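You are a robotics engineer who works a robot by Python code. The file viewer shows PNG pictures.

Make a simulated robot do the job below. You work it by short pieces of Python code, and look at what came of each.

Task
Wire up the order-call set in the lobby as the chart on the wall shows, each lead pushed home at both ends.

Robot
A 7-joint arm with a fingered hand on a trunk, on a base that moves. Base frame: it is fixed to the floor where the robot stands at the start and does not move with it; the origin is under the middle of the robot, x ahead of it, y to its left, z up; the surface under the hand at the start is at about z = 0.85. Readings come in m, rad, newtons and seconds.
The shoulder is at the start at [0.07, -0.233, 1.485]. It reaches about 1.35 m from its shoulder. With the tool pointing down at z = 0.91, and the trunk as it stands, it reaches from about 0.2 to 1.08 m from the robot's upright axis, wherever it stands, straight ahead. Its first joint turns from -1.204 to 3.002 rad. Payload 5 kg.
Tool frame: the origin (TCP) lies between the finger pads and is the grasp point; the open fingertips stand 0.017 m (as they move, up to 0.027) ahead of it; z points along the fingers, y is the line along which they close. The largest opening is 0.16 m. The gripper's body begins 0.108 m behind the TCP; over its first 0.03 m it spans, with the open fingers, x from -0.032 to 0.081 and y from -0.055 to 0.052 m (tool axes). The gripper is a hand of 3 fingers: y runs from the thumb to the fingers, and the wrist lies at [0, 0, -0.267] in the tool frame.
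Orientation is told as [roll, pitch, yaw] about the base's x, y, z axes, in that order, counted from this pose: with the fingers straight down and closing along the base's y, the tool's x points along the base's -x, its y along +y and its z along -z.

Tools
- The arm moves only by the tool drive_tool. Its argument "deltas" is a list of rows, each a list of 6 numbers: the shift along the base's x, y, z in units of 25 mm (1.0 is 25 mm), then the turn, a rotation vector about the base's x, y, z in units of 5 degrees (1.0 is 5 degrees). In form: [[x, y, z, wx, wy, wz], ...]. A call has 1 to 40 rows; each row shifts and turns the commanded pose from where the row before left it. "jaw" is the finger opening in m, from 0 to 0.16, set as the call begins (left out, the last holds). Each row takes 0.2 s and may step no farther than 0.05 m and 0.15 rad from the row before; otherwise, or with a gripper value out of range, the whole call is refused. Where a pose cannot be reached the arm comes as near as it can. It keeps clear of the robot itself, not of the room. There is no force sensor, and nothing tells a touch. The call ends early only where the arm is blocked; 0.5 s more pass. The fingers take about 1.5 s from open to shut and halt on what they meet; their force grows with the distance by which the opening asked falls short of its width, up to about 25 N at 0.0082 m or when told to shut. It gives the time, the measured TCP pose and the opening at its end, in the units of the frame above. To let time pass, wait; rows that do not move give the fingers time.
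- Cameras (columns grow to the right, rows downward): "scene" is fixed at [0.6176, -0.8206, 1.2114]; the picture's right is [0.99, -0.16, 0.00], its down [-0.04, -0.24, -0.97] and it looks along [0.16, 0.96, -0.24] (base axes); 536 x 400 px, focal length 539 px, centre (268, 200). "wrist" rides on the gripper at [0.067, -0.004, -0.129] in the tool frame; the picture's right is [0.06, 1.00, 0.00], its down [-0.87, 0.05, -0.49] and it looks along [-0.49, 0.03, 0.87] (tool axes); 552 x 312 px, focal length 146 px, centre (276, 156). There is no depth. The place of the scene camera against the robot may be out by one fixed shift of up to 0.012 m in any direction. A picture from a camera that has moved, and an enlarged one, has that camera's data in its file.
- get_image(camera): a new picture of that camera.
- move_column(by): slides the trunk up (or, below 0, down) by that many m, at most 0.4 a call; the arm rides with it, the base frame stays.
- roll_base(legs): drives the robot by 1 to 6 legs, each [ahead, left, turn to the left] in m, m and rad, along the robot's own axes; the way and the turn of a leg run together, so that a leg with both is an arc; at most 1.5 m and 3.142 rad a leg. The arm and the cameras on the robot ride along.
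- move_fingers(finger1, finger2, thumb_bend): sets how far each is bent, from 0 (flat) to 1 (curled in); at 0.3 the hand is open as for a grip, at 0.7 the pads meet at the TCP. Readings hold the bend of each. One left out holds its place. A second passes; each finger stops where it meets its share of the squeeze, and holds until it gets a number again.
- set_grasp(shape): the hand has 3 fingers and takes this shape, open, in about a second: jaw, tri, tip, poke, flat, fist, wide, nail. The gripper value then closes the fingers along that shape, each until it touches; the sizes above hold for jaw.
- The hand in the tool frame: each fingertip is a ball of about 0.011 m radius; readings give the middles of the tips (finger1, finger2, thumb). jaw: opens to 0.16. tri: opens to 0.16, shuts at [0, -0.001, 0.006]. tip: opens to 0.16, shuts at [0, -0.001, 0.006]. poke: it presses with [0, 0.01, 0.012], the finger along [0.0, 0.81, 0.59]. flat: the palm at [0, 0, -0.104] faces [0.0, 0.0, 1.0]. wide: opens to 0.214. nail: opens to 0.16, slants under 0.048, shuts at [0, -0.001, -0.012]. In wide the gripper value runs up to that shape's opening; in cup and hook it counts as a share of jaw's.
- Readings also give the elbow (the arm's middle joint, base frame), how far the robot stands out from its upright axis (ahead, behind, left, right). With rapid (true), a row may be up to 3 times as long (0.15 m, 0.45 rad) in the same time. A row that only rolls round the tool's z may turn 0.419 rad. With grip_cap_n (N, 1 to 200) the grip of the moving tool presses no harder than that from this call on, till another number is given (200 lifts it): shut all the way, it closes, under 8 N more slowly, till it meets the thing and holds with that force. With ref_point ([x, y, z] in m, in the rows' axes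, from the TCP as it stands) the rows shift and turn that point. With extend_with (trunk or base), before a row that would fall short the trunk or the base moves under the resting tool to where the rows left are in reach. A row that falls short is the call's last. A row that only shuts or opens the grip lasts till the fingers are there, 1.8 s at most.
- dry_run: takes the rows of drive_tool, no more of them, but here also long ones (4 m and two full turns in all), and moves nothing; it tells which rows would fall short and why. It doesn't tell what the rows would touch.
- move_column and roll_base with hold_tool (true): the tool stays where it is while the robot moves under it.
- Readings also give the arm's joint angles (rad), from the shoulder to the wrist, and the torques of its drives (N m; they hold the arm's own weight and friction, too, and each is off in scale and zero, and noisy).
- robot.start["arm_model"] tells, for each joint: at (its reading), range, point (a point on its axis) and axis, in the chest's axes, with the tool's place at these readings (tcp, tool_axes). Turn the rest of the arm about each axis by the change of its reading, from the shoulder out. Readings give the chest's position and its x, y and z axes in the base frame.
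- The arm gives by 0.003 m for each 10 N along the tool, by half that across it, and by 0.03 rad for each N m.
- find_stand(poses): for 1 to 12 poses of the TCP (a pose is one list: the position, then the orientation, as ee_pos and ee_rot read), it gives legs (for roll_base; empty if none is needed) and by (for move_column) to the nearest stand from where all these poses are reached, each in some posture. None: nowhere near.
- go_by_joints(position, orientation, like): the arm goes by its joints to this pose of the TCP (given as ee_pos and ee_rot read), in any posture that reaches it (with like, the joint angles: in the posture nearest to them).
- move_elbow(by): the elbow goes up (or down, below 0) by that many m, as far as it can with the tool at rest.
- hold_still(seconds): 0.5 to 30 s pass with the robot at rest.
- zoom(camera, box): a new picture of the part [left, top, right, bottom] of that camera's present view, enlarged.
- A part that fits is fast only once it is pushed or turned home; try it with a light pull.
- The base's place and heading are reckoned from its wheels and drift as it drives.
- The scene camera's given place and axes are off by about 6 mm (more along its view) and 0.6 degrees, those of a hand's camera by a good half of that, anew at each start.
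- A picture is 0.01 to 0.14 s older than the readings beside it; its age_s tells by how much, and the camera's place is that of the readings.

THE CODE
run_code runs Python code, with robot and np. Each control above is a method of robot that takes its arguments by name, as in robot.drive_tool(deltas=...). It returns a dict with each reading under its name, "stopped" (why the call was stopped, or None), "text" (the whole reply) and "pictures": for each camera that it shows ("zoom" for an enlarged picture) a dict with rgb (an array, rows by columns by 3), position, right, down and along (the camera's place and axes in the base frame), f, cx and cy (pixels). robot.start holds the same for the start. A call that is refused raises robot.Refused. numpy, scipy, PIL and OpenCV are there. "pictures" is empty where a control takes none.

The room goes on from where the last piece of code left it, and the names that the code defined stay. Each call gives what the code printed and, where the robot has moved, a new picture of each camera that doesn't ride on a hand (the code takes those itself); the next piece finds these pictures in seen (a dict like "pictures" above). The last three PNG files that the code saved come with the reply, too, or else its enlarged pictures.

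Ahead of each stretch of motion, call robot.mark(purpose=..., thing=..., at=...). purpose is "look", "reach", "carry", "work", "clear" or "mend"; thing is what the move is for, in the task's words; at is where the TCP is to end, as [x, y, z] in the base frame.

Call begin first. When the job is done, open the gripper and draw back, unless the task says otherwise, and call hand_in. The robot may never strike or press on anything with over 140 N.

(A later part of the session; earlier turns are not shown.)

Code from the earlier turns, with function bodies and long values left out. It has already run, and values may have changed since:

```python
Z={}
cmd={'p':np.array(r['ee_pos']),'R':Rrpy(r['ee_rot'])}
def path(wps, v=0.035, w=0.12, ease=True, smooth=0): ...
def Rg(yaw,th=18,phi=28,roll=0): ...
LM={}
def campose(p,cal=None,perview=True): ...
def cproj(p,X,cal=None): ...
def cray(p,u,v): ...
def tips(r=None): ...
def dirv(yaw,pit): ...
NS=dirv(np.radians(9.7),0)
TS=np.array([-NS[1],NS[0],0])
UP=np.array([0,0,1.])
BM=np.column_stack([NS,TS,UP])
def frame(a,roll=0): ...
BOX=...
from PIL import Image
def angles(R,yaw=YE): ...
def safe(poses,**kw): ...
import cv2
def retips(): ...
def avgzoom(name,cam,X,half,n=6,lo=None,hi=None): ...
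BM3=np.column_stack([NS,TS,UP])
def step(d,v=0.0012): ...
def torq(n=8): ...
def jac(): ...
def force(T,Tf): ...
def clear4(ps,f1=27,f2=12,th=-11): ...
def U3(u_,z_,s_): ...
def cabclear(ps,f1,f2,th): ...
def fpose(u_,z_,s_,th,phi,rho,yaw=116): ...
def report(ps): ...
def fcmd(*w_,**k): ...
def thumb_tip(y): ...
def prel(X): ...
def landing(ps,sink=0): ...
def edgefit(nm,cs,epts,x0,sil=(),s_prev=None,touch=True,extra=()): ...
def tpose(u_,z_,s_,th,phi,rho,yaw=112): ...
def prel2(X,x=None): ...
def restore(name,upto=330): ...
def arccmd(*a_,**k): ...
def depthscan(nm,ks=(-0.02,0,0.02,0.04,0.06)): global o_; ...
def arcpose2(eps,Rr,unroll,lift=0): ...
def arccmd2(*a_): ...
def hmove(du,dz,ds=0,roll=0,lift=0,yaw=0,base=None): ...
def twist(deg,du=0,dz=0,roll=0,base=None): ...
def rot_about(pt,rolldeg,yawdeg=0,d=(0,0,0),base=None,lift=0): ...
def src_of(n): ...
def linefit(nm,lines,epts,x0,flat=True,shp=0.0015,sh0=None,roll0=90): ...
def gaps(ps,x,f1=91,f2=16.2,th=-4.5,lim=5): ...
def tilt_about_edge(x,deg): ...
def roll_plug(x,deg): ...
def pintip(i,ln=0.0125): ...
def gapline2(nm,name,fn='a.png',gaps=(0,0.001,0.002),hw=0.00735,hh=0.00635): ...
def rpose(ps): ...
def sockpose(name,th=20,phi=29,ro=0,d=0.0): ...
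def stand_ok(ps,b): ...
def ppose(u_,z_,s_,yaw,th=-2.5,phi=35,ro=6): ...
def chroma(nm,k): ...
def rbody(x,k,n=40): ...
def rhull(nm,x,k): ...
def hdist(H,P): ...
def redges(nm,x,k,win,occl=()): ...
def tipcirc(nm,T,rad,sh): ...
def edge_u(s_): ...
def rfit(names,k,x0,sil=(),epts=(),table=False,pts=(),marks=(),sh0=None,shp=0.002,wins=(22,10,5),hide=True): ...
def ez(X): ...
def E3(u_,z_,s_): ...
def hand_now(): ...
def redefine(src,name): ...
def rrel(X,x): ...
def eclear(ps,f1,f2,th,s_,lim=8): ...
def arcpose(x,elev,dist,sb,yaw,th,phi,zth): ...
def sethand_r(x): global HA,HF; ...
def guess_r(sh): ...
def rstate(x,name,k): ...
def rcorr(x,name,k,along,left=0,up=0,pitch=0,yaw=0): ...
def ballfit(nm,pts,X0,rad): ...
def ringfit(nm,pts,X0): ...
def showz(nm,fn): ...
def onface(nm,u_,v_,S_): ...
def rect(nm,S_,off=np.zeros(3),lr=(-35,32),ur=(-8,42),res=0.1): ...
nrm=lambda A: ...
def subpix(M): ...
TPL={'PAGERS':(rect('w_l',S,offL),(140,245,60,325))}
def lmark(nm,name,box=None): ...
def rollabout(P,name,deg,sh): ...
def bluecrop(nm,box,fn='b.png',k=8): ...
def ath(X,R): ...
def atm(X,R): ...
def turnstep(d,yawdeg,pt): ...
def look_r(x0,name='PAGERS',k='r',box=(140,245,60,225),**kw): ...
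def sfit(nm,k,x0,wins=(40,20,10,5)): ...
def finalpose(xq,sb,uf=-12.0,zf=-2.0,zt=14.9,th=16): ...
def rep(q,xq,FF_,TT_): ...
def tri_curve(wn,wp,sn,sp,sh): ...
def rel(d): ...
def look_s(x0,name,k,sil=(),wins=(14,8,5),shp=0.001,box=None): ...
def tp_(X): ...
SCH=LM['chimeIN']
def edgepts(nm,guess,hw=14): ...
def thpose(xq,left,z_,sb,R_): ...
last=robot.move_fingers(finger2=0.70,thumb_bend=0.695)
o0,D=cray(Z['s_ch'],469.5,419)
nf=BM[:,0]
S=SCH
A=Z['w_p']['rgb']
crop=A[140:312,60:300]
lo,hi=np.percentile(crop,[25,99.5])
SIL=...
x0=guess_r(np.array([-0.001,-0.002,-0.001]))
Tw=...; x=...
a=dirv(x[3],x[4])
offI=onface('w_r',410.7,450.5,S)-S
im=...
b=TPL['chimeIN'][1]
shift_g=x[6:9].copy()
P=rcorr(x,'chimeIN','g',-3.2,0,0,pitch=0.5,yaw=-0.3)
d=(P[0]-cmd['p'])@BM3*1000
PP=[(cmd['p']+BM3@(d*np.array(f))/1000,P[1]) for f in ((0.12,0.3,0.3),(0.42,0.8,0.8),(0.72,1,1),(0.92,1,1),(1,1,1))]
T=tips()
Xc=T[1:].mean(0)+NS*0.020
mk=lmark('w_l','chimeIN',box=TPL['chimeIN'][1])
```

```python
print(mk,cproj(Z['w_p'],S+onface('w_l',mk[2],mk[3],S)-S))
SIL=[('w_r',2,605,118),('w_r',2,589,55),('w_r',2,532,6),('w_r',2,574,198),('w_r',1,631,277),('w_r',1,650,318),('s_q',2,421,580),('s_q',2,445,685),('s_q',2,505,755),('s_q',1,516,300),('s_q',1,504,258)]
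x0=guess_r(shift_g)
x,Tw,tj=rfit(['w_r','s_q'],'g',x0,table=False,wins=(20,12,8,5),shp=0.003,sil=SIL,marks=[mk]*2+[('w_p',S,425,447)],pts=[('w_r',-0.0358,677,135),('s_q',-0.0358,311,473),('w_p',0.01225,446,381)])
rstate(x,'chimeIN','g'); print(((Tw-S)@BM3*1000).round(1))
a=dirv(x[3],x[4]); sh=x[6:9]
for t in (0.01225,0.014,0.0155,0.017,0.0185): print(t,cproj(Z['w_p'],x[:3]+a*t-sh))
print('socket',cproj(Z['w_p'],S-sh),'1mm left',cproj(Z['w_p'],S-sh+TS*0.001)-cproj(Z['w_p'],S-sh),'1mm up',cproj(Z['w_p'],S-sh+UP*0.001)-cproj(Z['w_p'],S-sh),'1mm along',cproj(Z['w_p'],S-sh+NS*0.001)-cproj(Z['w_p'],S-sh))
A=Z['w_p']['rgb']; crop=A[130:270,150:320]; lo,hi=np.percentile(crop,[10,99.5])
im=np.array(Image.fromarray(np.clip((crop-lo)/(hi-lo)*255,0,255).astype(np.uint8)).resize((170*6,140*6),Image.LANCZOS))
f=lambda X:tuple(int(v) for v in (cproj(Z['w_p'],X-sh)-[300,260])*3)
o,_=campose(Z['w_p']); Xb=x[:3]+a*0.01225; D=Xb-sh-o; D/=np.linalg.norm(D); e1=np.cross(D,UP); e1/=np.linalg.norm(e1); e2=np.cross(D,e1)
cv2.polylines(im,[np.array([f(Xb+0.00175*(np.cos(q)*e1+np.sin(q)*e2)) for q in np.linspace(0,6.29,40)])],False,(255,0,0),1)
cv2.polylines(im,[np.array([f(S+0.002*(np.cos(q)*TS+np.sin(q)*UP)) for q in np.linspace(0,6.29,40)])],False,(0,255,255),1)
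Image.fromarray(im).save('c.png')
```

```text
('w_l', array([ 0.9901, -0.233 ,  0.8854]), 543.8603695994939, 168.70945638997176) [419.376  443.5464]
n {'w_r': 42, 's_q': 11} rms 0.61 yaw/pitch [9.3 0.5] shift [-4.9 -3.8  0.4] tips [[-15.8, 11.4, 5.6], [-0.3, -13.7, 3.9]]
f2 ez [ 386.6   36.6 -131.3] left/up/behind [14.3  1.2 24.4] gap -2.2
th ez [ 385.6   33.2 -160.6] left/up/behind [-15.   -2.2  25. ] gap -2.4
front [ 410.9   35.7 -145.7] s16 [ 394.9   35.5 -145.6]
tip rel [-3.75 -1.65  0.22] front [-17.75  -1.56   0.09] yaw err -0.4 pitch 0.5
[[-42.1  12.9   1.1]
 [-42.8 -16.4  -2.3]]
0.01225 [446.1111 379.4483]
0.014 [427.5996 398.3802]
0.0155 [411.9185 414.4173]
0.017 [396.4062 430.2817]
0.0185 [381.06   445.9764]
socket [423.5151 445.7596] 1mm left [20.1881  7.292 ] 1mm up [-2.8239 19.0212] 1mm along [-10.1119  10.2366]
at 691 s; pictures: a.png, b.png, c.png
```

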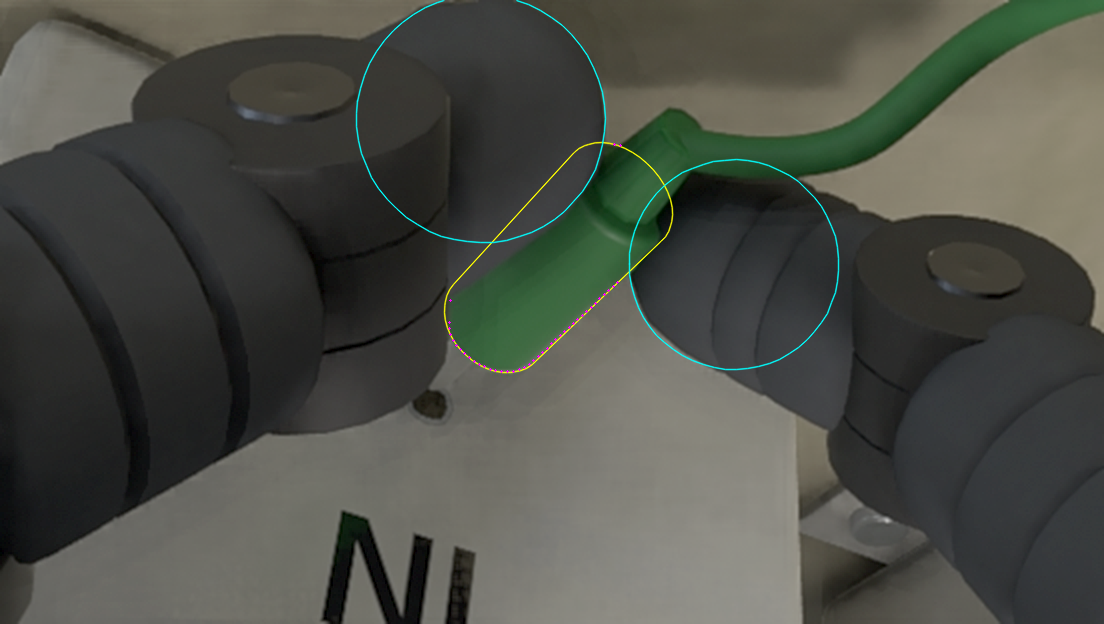

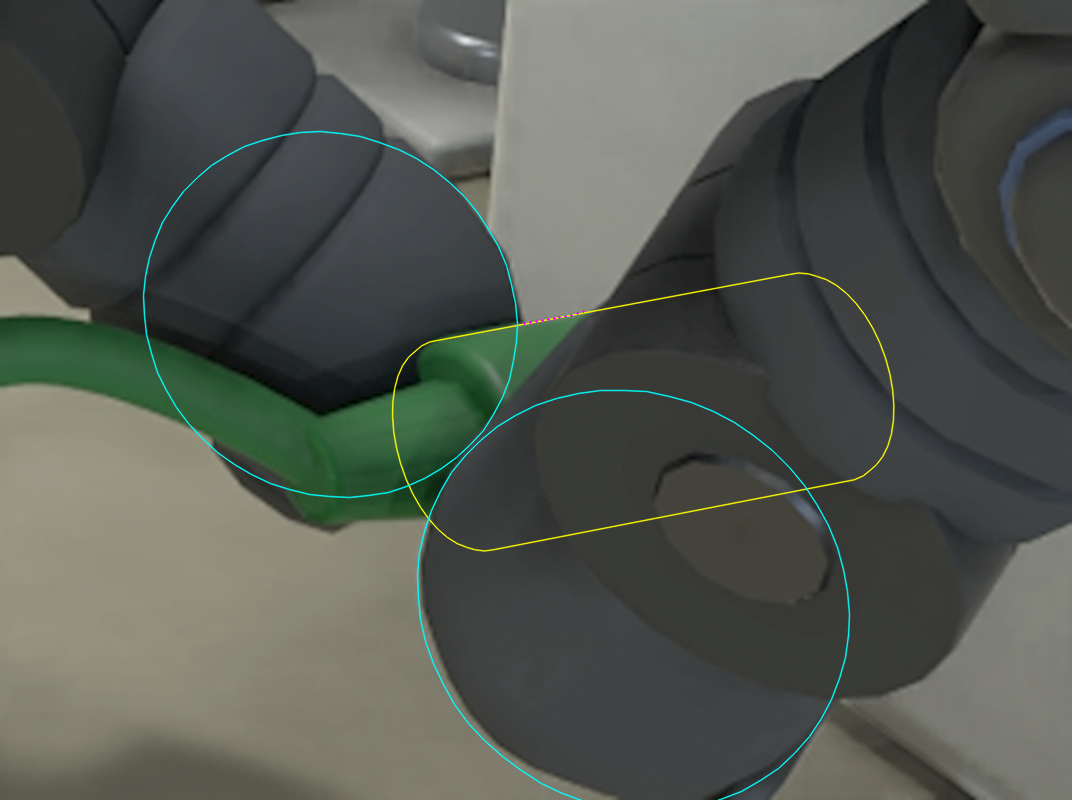

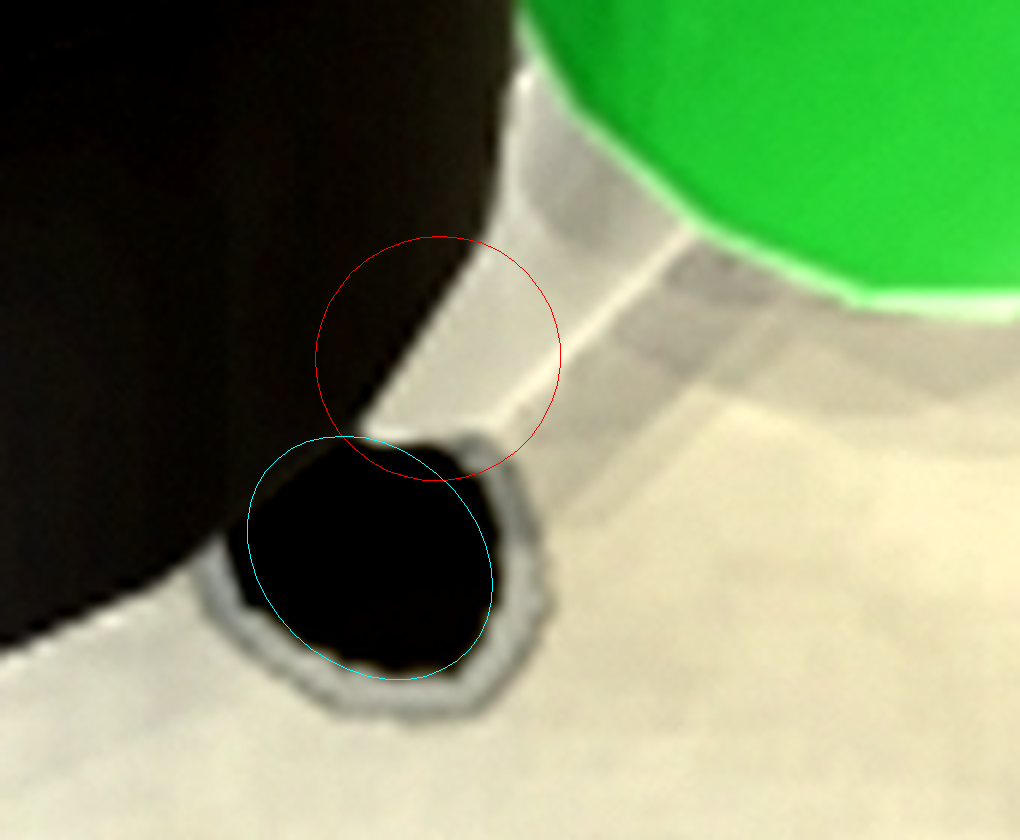

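```python
for w_ in (1,4):
    x,Tw,tj=rfit(['w_r','s_q'],'g',x,table=False,wins=(8,5),shp=0.003,sh0=shift_g,sil=SIL,marks=[mk]*2+[('w_p',S,425,447)],pts=[('w_r',-0.0358,677,135),('s_q',-0.0358,311,473)]+[('w_p',0.01225,441.5,368)]*w_)
    rstate(x,'chimeIN','g'); a=dirv(x[3],x[4]); print(cproj(Z['w_p'],x[:3]+a*0.01225-x[6:9]),cproj(Z['w_r'],x[:3]-a*0.0358-x[6:9]),cproj(Z['s_q'],x[:3]-a*0.0358))
```

```text
n {'w_r': 42, 's_q': 11} rms 0.72 yaw/pitch [ 8.9 -0. ] shift [-4.5 -3.5  0. ] tips [[-15.7, 11.5, 5.5], [-0.2, -13.7, 3.7]]
f2 ez [ 386.9   36.3 -131.1] left/up/behind [14.4  0.8 24.3] gap -2.0
th ez [ 385.8   33.1 -160.5] left/up/behind [-15.   -2.4  24.7] gap -2.4
front [ 410.9   35.5 -145.8] s16 [ 394.9   35.5 -145.7]
tip rel [-3.71 -1.86 -0.08] front [-17.71  -1.68  -0.08] yaw err -0.8 pitch -0.0
[442.3714 372.9958] [680.03   134.9599] [311.1122 470.2126]
n {'w_r': 41, 's_q': 10} rms 0.74 yaw/pitch [ 8.8 -0.4] shift [-4.4 -3.4 -0.1] tips [[-15.6, 11.5, 5.5], [-0.1, -13.6, 3.6]]
f2 ez [ 387.1   36.2 -131.1] left/up/behind [14.5  0.7 24.2] gap -2.0
th ez [ 385.9   33.  -160.5] left/up/behind [-15.   -2.5  24.7] gap -2.4
front [ 411.    35.3 -145.8] s16 [ 395.    35.5 -145.6]
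tip rel [-3.67 -1.9  -0.35] front [-17.66  -1.68  -0.24] yaw err -0.9 pitch -0.4
[441.7233 368.6437] [680.6937 136.1409] [311.2346 467.7104]
at 691 s; pictures: a.png, b.png
```

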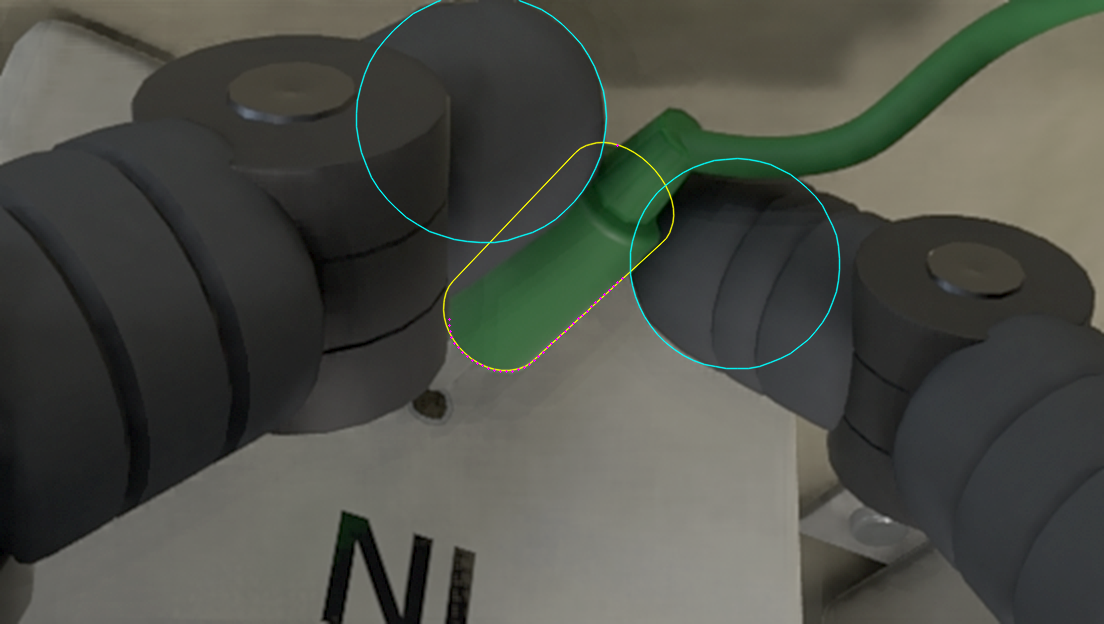

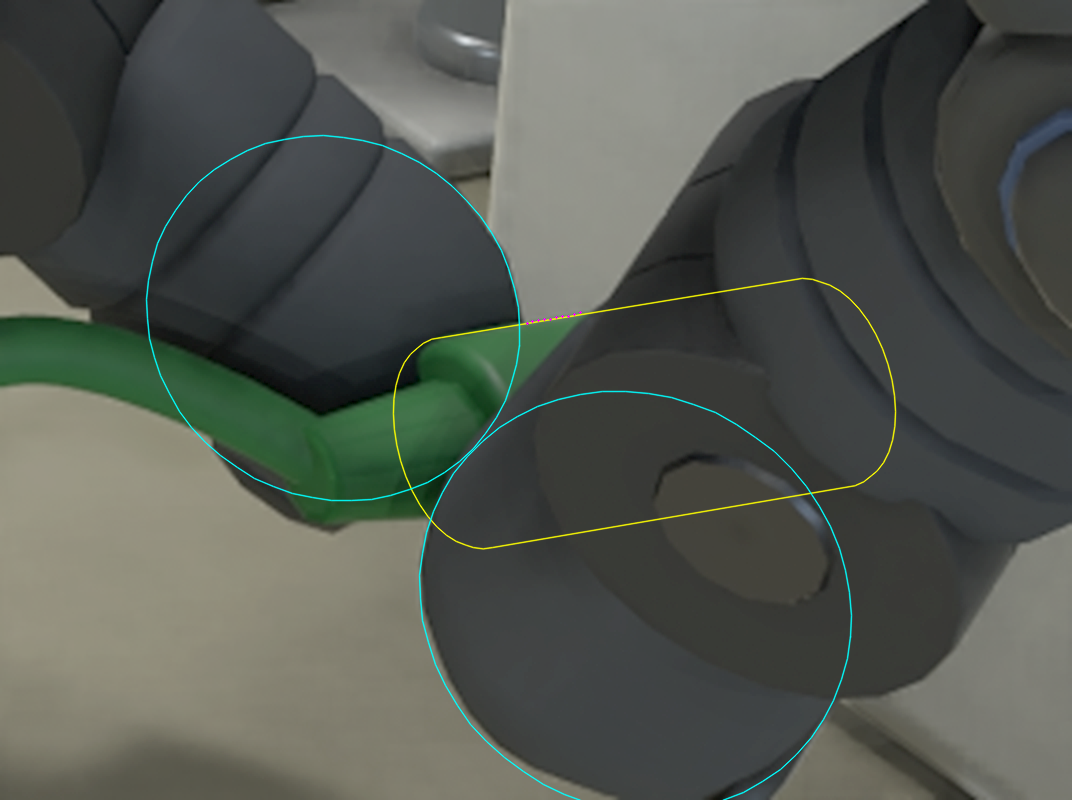

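```python
sethand_r(x); shift_g=x[6:9].copy(); J=jac(); Tfree=torq()
PP=[step((0.7,1.3,0.1)),step((1.8,1.9,0.15)),step((2.8,1.9,0.15))]
robot.mark(purpose='work',thing='green plug into chime IN',at=[float(v) for v in step((17.7,1.9,0.15))[0]])
safe(PP); print(last['bend']); retips(); print(force(torq(),Tfree))
def look_g(x0,SIL=(),pts=(),wins=(16,8,5),sc=0.040):
    T=tips(); Xc=T[1:].mean(0)+NS*0.020
    avgzoom('w_l','wrist',S+UP*0.018,42,4); mk=lmark('w_l','chimeIN',box=TPL['chimeIN'][1])
    avgzoom('w_p','wrist',S-NS*0.006,20,10); avgzoom('w_r','wrist',Xc,52,5); avgzoom('s_q','scene',S-NS*sc,24,8)
    x,Tw,tj=rfit(['w_r','s_q'],'g',x0,table=False,wins=wins,shp=0.001,sil=SIL,marks=[mk]*4,pts=pts)
    rstate(x,'chimeIN','g'); print(((Tw-S)@BM3*1000).round(1)); return x,mk
x,mk=look_g(guess_r(shift_g))
A=Z['w_p']['rgb']; crop=A[120:260,150:320]; lo,hi=np.percentile(crop,[10,99.5])
Image.fromarray(np.clip((crop-lo)/(hi-lo)*255,0,255).astype(np.uint8)).resize((170*6,140*6),Image.LANCZOS).save('c.png')
```

```text
HF [-28.1 -13.2  11. ] HA [-0.81  -0.505  0.3  ]
err mm [-0.1 -0.   2. ] deg [-0.36 -0.5  -0.17]
[0.3, 0.7, 0.68]
tips [[14.8, 90.2, 5.4], [-15.7, 10.4, 5.0], [-0.8, -14.7, 2.9]]
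(array([-0.1,  0.2, -0.5]), array([1.1, 0.7, 1.8]))
mark off [-0.    0.24  3.71] q 0.98
n {'w_r': 44, 's_q': 11} rms 0.47 yaw/pitch [8.6 1.3] shift [-5.2 -3.4  0.4] tips [[-15.7, 10.4, 5.0], [-0.8, -14.7, 2.9]]
f2 ez [ 388.8   37.8 -129.9] left/up/behind [12.4  2.7 25. ] gap -3.8
th ez [ 388.1   35.1 -159.1] left/up/behind [-16.7  -0.1  25. ] gap -0.9
front [ 413.6   35.7 -142.8] s16 [ 397.6   35.4 -142.5]
tip rel [-1.1   1.06  0.49] front [-15.1    1.33   0.17] yaw err -1.1 pitch 1.3
[[-40.   14.3   2.3]
 [-40.4 -14.9  -0.5]]
at 692 s; pictures: scene, a.png, b.png, c.png
```

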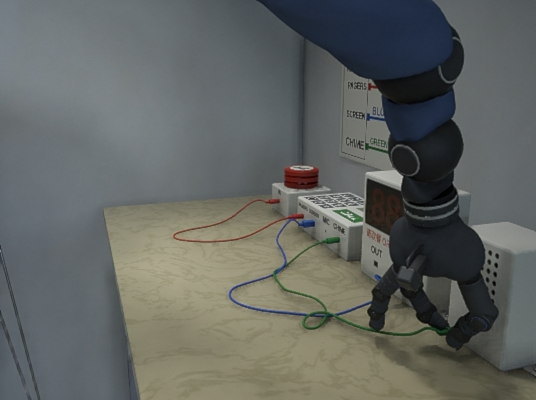

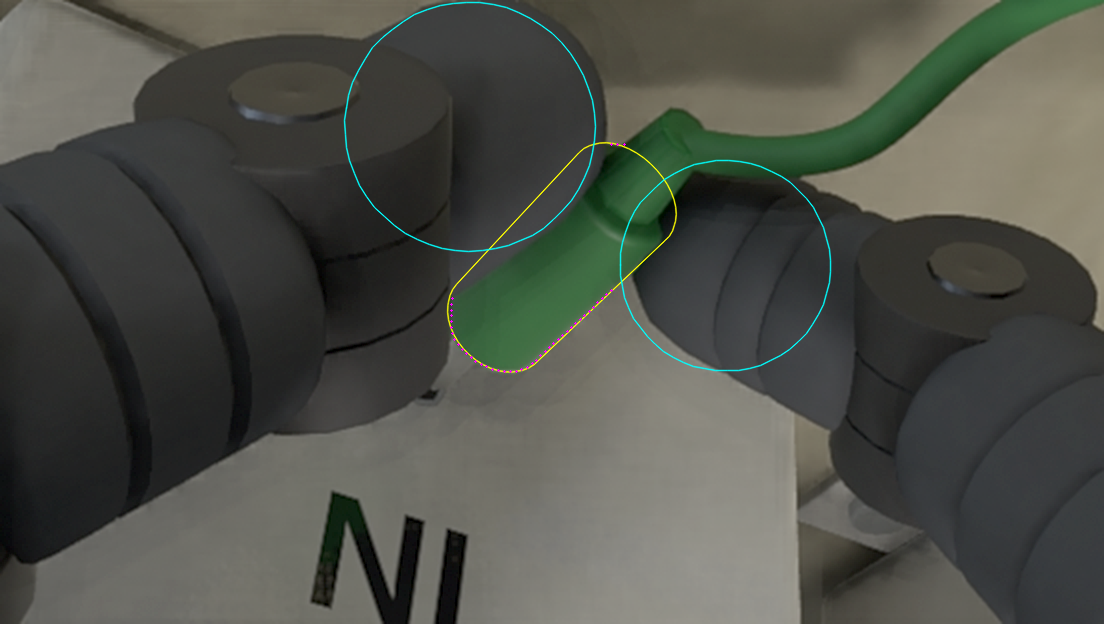

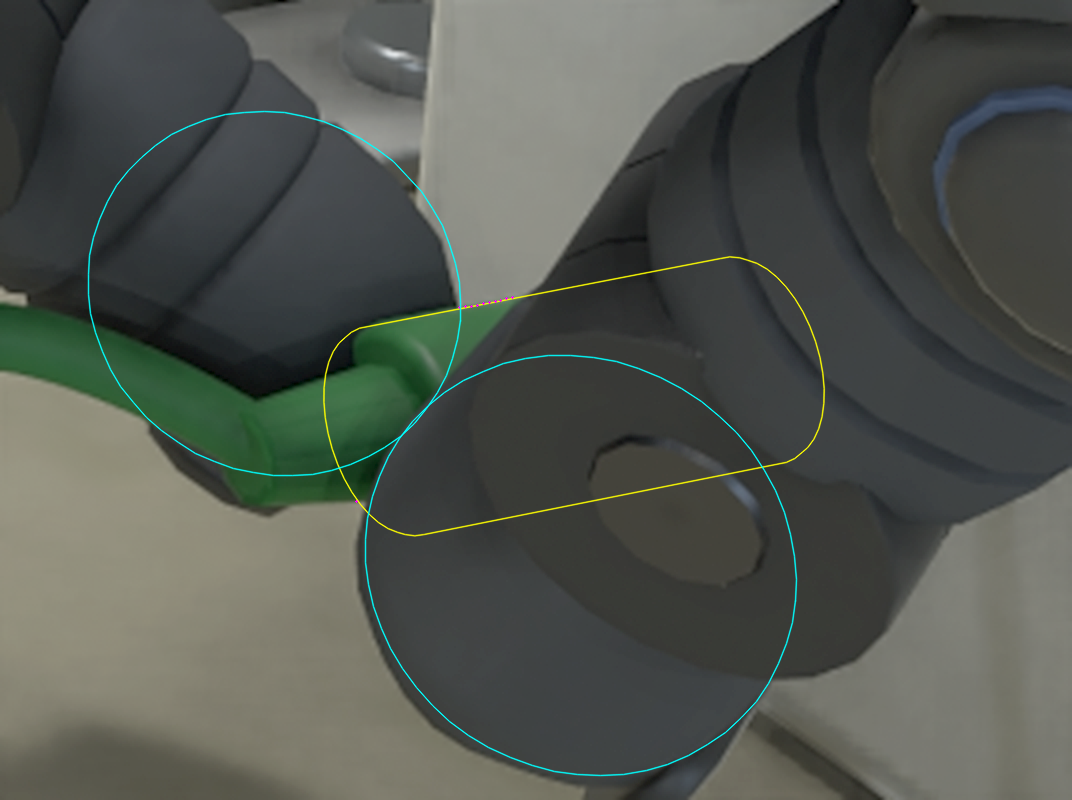

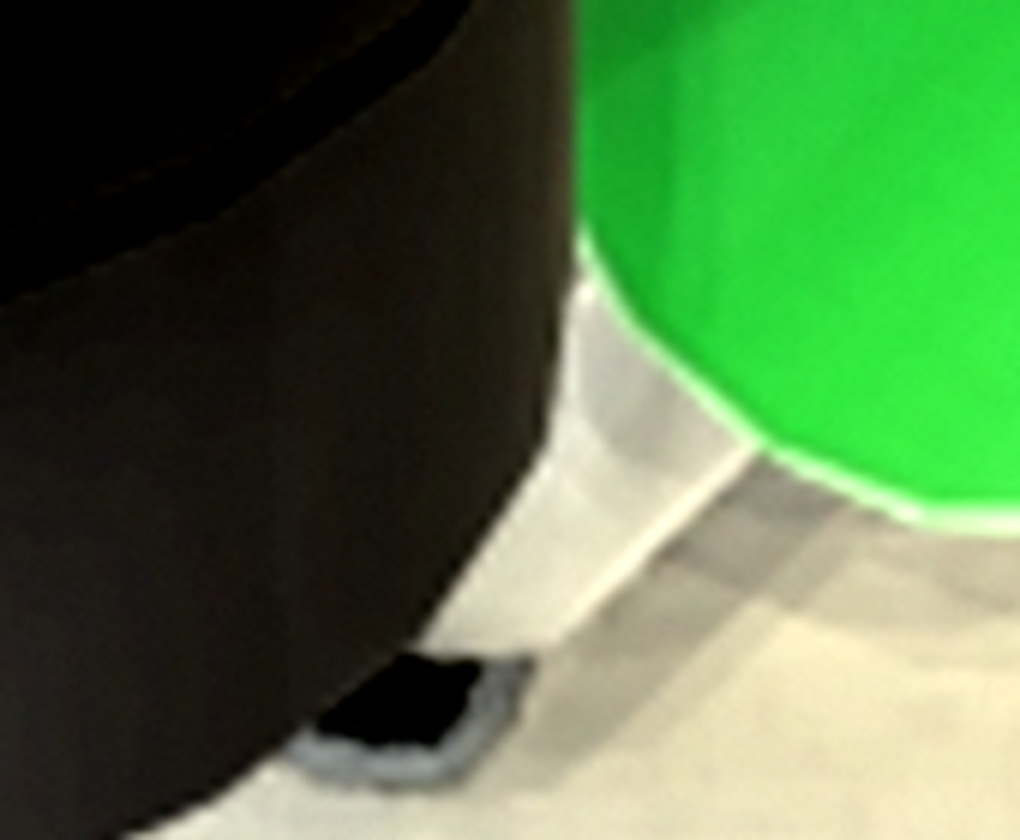

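```python
PP=[step((0.6,-0.5,0.1)),step((2.2,-0.6,0.1)),step((5.5,-0.6,0.1)),step((9.0,-0.6,0.1)),step((11.2,-0.6,0.1))]
safe(PP); print(last['bend']); retips(); J=jac(); print(force(torq(),Tfree))
x,mk=look_g(guess_r(shift_g),wins=(25,14,8,5),sc=0.032)
```

```text
err mm [-1.6 -1.6  1.5] deg [-0.33 -0.11  0.1 ]
[0.3, 0.7, 0.68]
tips [[14.6, 90.2, 5.5], [-15.8, 10.4, 6.1], [-0.9, -14.7, 2.9]]
(array([6.7, 0.7, 0.4]), array([1. , 0.7, 1.8]))
mark off [-0.    1.11  4.43] q 0.98
n {'w_r': 45, 's_q': 11} rms 0.39 yaw/pitch [8.  1.9] shift [-4.7 -4.3 -0.3] tips [[-15.8, 10.4, 6.1], [-0.9, -14.7, 2.9]]
f2 ez [ 398.9   35.6 -129.7] left/up/behind [13.1  0.9 23.8] gap -3.3
th ez [ 398.    33.8 -159. ] left/up/behind [-16.2  -0.9  23.7] gap -1.4
front [ 422.3   35.5 -143.5] s16 [ 406.3   34.9 -143.1]
tip rel [7.61 0.21 0.4 ] front [-6.37  0.62 -0.08] yaw err -1.7 pitch 1.9
[[-29.8  14.5   0. ]
 [-30.5 -14.9  -1.8]]
at 693 s; pictures: scene, s_q.png, a.png, b.png
```

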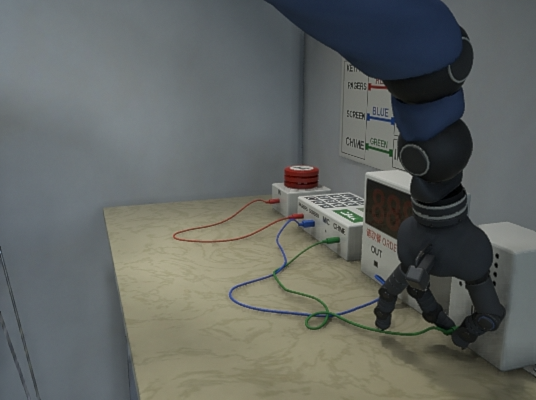

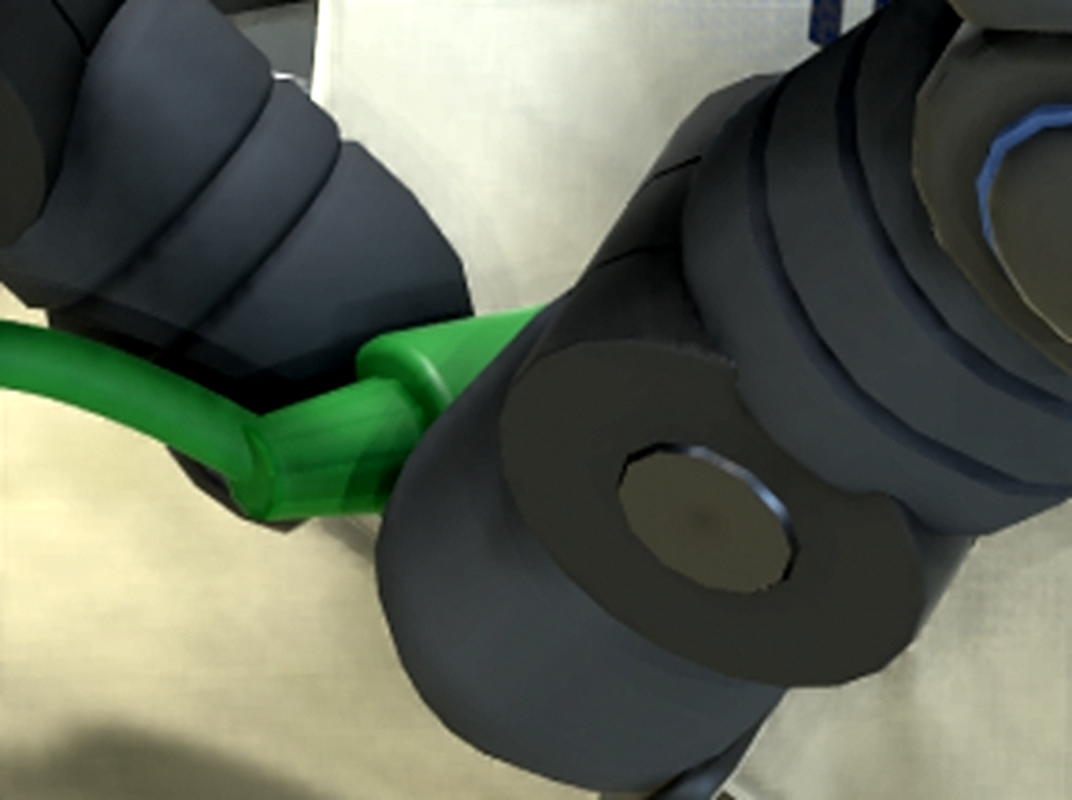

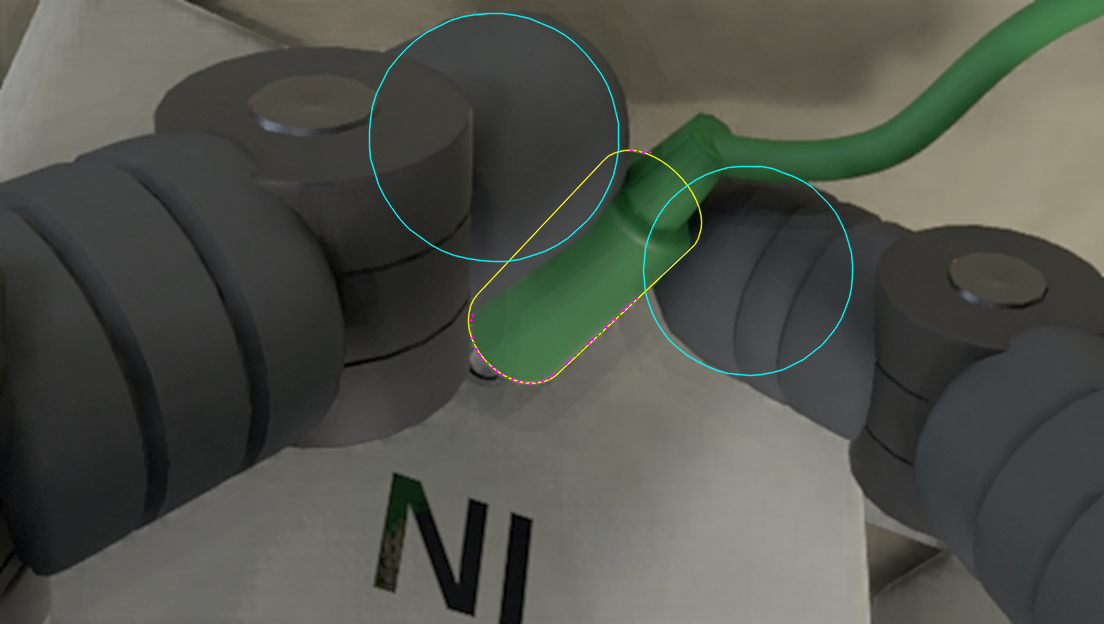

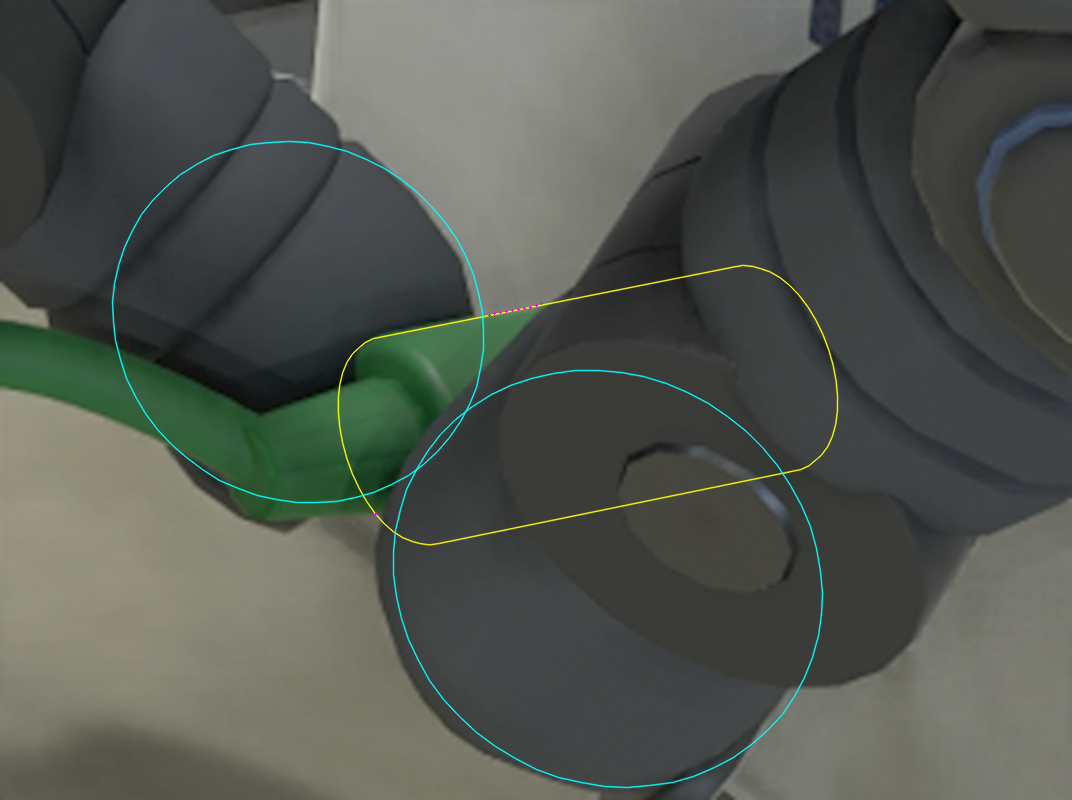

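```python
p,R=hand_now(); dRm=R@cmd['R'].T; dv=p+x[6:9]-cmd['p']; print('off',dv@BM3*1000,angles(R,9.7))
print('now',clear4((p+x[6:9],R),90,10.4,-14.7),'open here',clear4((p+x[6:9],R),90,19,-22))
dvf=dv+NS*0.0018+TS*0.001
MIDR=np.array([-0.0082,0.0006,0.00365]); FO=np.array([-0.0156,0.0186,0.005]); TO=np.array([-0.0008,-0.0225,0.0037])
def rimpose(x,R_,s_=29.4,left=-0.5,up=-0.75):
    a=dirv(x[3],x[4]); n,u=frame(a,0); return (x[:3]-a*s_/1000+(n*left+u*up)/1000-R_@MIDR,R_)
for ang in ((21,34,10),(21,34,13),(22,33,13),(23,33,14)):
    q=rimpose(x,Rg(9.7,*ang)); qh=(q[0]+NS*0.0085,q[1])
    print(ang,rrel(q[0]+q[1]@np.array([-0.0156,0.0107,0.0047]),x),rrel(q[0]+q[1]@np.array([-0.0008,-0.0095,0.0026]),x),'open',rrel(q[0]+q[1]@FO,x),rrel(q[0]+q[1]@TO,x),clear4(q,90,19,-22.5),'home',clear4(qh,90,11,-14))
```

```text
off [-6.1263 -4.2726  0.2727] [16.7184 31.1742  9.6861]
now {'chime:thK2': 4.5, 'chime:th3': 7.9, 'top': (13.4, 'f1N')} open here {'chime:thK2': 2.9, 'chime:th3': 6.2, 'top': (13.4, 'f1N')}
(21, 34, 10) [12.   0.6 28.9] [-13.   -2.1  29.9] open [18.6  0.1 33.1] [-23.7  -2.7  22.4] {'top': (5.1, 'f1N')} home {'chime:thK2': 1.9, 'chime:th3': 5.7, 'top': (5.1, 'f1N')}
(21, 34, 13) [11.9  1.3 28.9] [-12.9  -2.8  29.9] open [18.6  1.1 33.1] [-23.5  -3.9  22.5] {'top': (9.0, 'f1N')} home {'chime:thK2': 1.9, 'chime:th3': 5.8, 'top': (9.0, 'f1N')}
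(22, 33, 13) [11.9  1.3 28.6] [-12.9  -2.8  30.2] open [18.6  1.1 32.7] [-23.6  -4.   22.9] {'top': (8.5, 'f1N')} home {'chime:thK2': 3.7, 'chime:th3': 7.7, 'top': (8.5, 'f1N')}
(23, 33, 14) [11.8  1.6 28.6] [-12.8  -3.1  30.2] open [18.6  1.4 32.7] [-23.6  -4.3  22.9] {'top': (8.7, 'f1N')} home {'chime:thK2': 4.8, 'top': (8.7, 'f1N')}
at 693 s; pictures: none, as the robot has not moved
```

```python
q=rimpose(x,Rg(9.7,23,33,14),up=-1.1); Pq=(q[0]-dvf,dRm.T@q[1])
robot.mark(purpose='reach',thing='green plug in chime IN (behind its rim)',at=[float(v) for v in Pq[0]])
safe([step((-2.2,-0.3,0))])
last=robot.move_fingers(finger2=0.665,thumb_bend=0.655); print(last['bend'],last['fingertips'])
safe(path([Pq],v=0.002,w=0.05)); retips()
x,mk=look_g(x,wins=(25,14,8,5),sc=0.030)
```

```text
err mm [-0.  -0.9  1.6] deg [-0.38 -0.14  0.03]
[0.3, 0.66, 0.64] [[0.0152, 0.0905, 0.0054], [-0.0155, 0.0184, 0.0065], [0.0003, -0.0227, 0.0055]]
err mm [ 0.6 -0.2  1.6] deg [-0.4  -0.27 -0.16]
tips [[14.5, 90.2, 5.6], [-15.7, 18.3, 6.2], [-0.9, -22.8, 4.0]]
mark off [-0.    0.72  2.  ] q 0.98
n {'w_r': 99, 's_q': 107} rms 0.55 yaw/pitch [8.9 1.2] shift [-3.9 -3.4  0.6] tips [[-15.7, 18.3, 6.2], [-0.9, -22.8, 4.0]]
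f2 ez [ 393.5   34.1 -124.5] left/up/behind [19.  -1.  29.1] gap 2.6
th ez [ 401.5   29.7 -167.2] left/up/behind [-23.5  -5.6  20.4] gap 6.5
front [ 422.2   35.7 -143.9] s16 [ 406.2   35.4 -143.7]
tip rel [ 7.59 -0.02  0.42] front [-6.41  0.19  0.13] yaw err -0.8 pitch 1.2
[[-35.2  19.7  -1.4]
 [-27.  -23.   -5.9]]
at 696 s; pictures: scene, s_q.png, a.png, b.png
```

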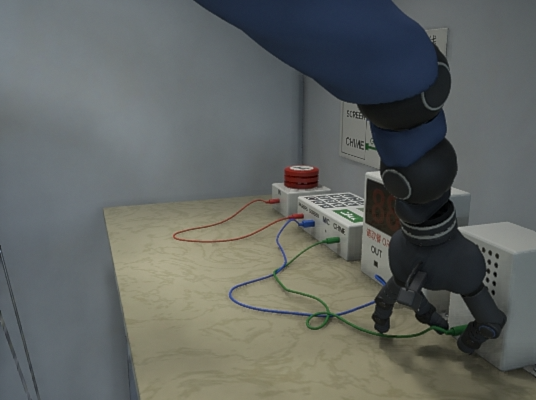

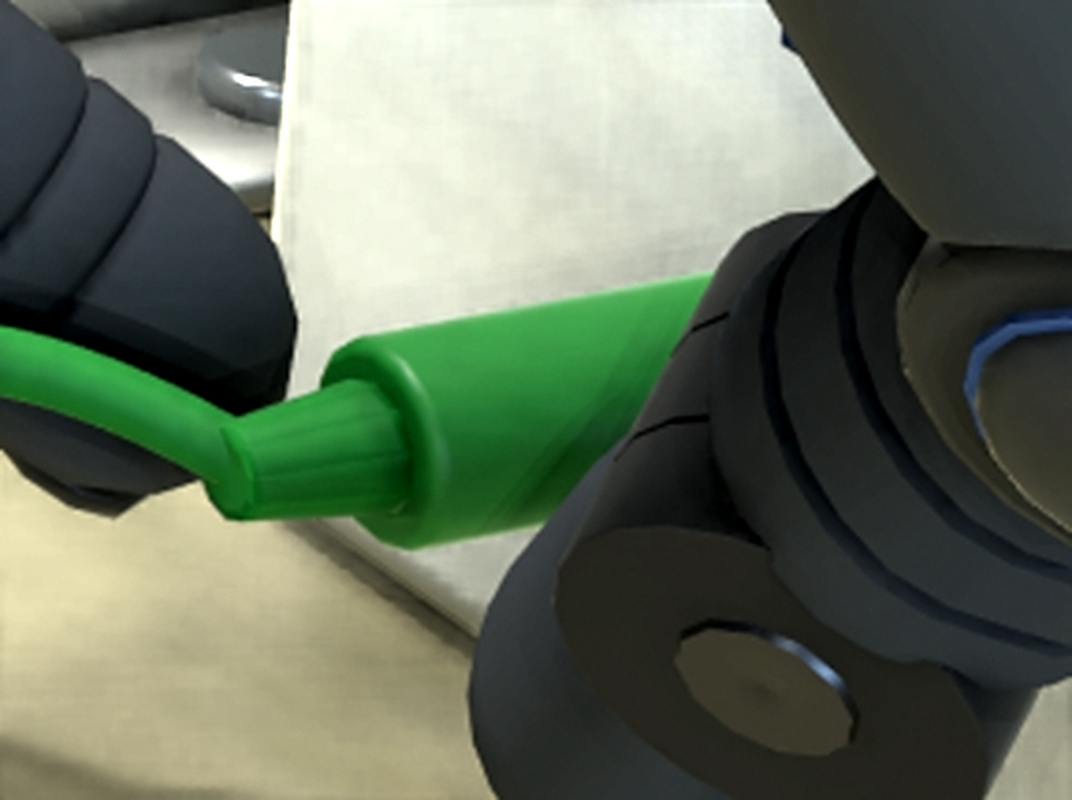

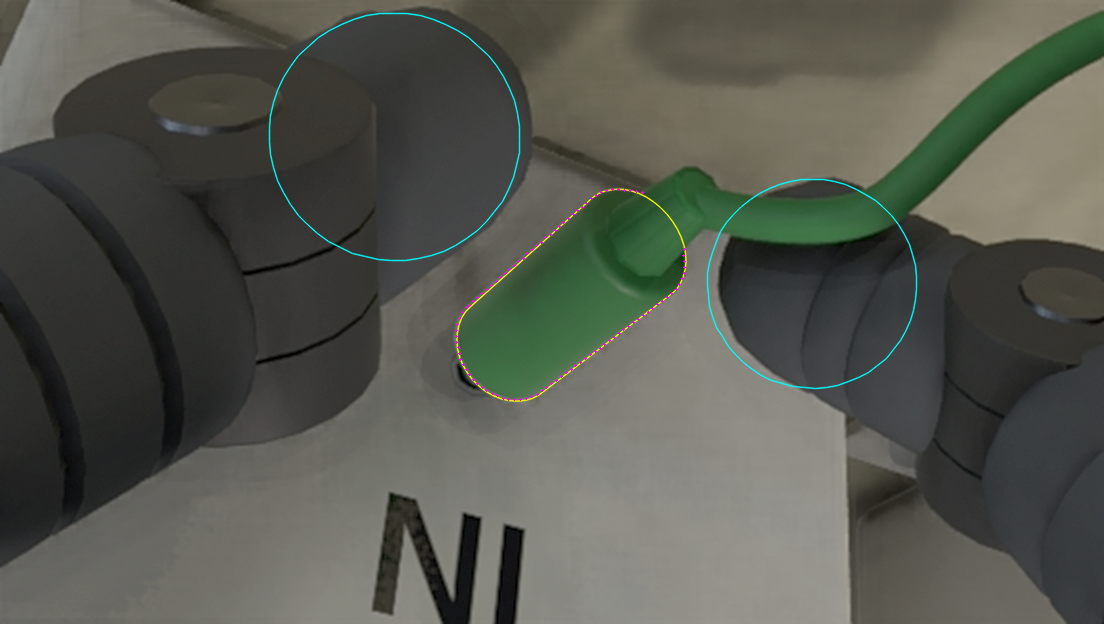

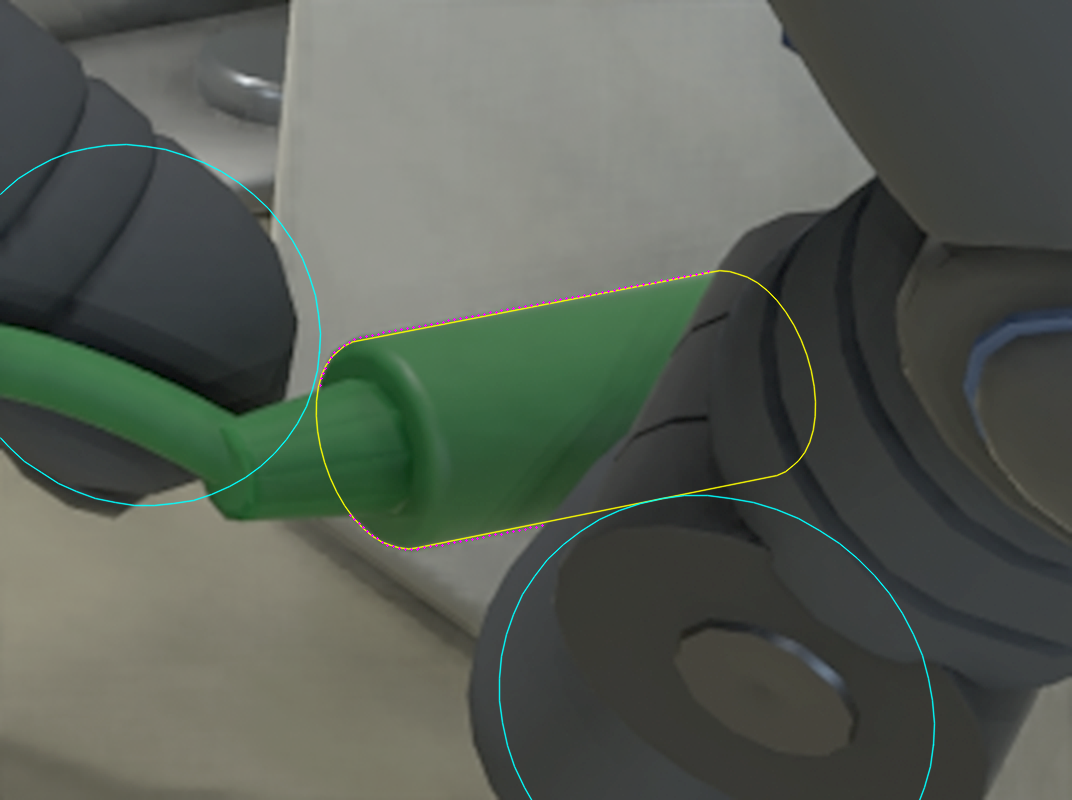

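```python
SIL=[('w_r',2,532,130),('w_r',2,516,66),('w_r',2,460,16),('w_r',2,503,210),('w_r',1,719,285),('w_r',1,736,335),('w_r',1,728,245),('s_q',2,468,690),('s_q',2,492,790),('s_q',2,484,625),('s_q',1,298,325),('s_q',1,280,262),('s_q',1,288,390)]
x,Tw,tj=rfit(['w_r','s_q'],'g',x,table=False,wins=(6,5),shp=0.002,sil=SIL,marks=[mk]*4)
rstate(x,'chimeIN','g'); p,R=hand_now(); print(tj*1000)
corr=tj-np.array(last['fingertips'])[1:]
fc=np.array([-0.0156,0.0107,0.0049])+corr[0]; tc=np.array([-0.0008,-0.0095,0.0028])+corr[1]
a_,b_=rrel(p+x[6:9]+R@fc,x),rrel(p+x[6:9]+R@tc,x); print('closed',a_,b_,(a_+b_)/2)
```

```text
n {'w_r': 99, 's_q': 107} rms 0.55 yaw/pitch [8.8 1.2] shift [-4.  -3.5  0.6] tips [[-15.6, 19.5, 6.4], [-0.1, -21.4, 4.2]]
f2 ez [ 393.    33.9 -123.5] left/up/behind [20.1 -1.2 29.8] gap 3.6
th ez [ 400.2   29.2 -166.3] left/up/behind [-22.7  -6.1  21.8] gap 5.9
front [ 422.3   35.7 -143.9] s16 [ 406.3   35.4 -143.7]
tip rel [ 7.6  -0.02  0.43] front [-6.4   0.19  0.13] yaw err -0.9 pitch 1.2
[[-15.5831  19.5253   6.4329]
 [ -0.0858 -21.39     4.1954]]
closed [13.3 -0.1 26.4] [-11.6  -5.   29. ] [ 0.85 -2.55 27.7 ]
at 696 s; pictures: a.png, b.png
```

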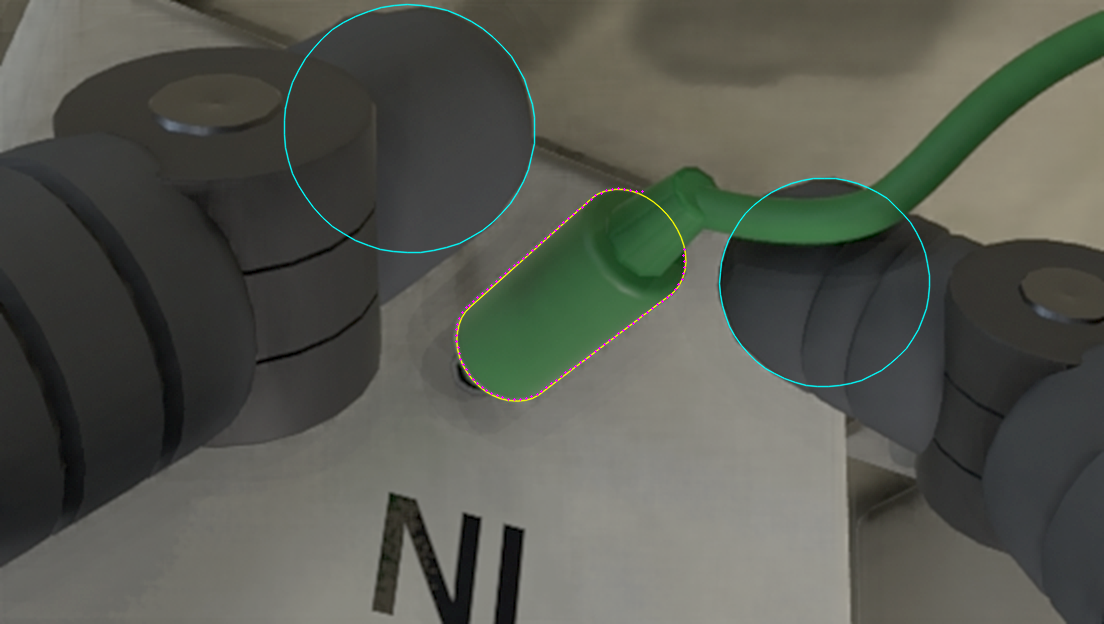

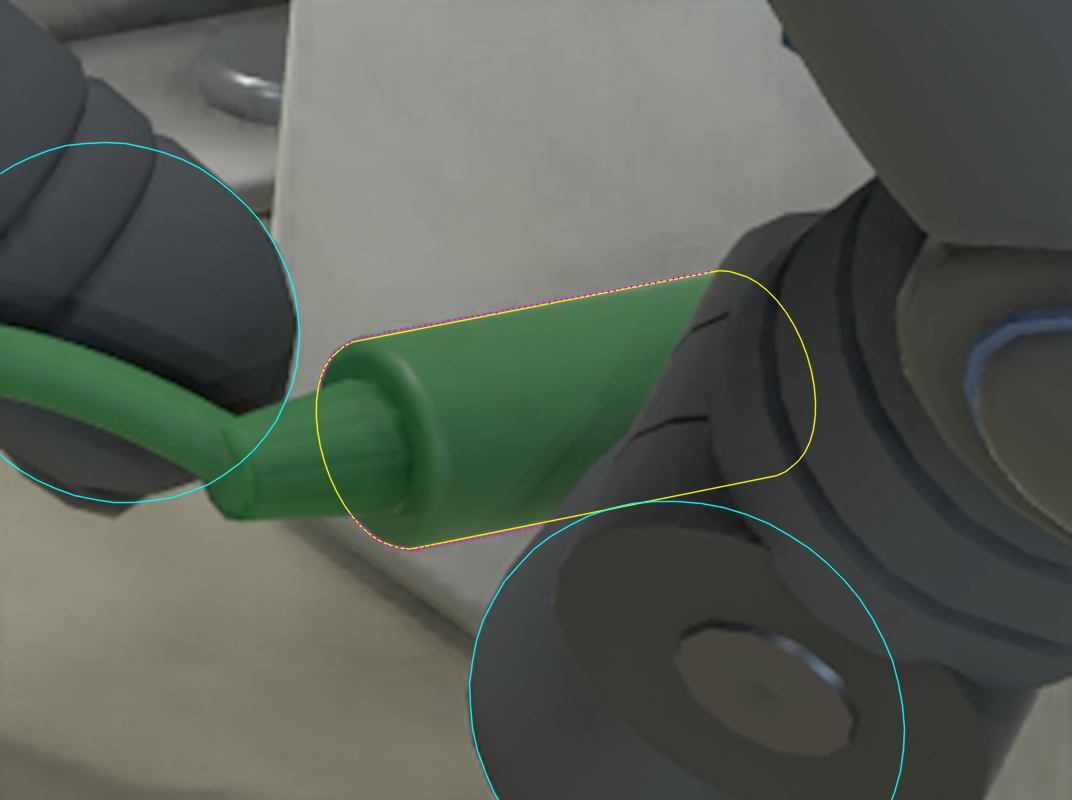

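```python
P=turnstep((-3.1,-1.1,1.6),2.0,MIDR)
robot.mark(purpose='reach',thing='green plug in chime IN (behind its rim)',at=[float(v) for v in P[0]])
safe(path([P],v=0.002,w=0.04))
last=robot.move_fingers(finger2=0.712,thumb_bend=0.714); print(last['bend'],last['fingertips']); retips()
J=jac(); Tfree=torq()
x,mk=look_g(x,wins=(14,8,5),sc=0.030)
```

```text
err mm [-0.  -0.2  1.3] deg [-0.35 -0.1   0.09]
[0.3, 0.7, 0.71] [[0.0152, 0.0905, 0.0054], [-0.015, 0.0101, 0.0058], [-0.0005, -0.0092, 0.0042]]
tips [[14.6, 90.1, 5.6], [-15.9, 10.2, 5.2], [-1.0, -9.8, 3.0]]
mark off [-0.    0.02  2.65] q 0.99
n {'w_r': 25, 's_q': 0} rms 0.12 yaw/pitch [10.1  1.7] shift [-4.5 -3.2  0.2] tips [[-15.9, 10.2, 5.2], [-1.0, -9.8, 3.0]]
f2 ez [ 392.2   36.8 -133.4] left/up/behind [11.3  2.  30.2] gap -5.0
th ez [ 390.6   32.  -157.9] left/up/behind [-13.2  -2.7  32. ] gap -4.2
front [ 422.5   35.6 -144.5] s16 [ 406.5   35.2 -144.6]
tip rel [ 7.8  -0.27  0.47] front [-6.19 -0.36  0.06] yaw err 0.4 pitch 1.7
[[-36.5  10.8   1.2]
 [-38.  -13.7  -3.5]]
at 698 s; pictures: scene, s_q.png, a.png, b.png
```

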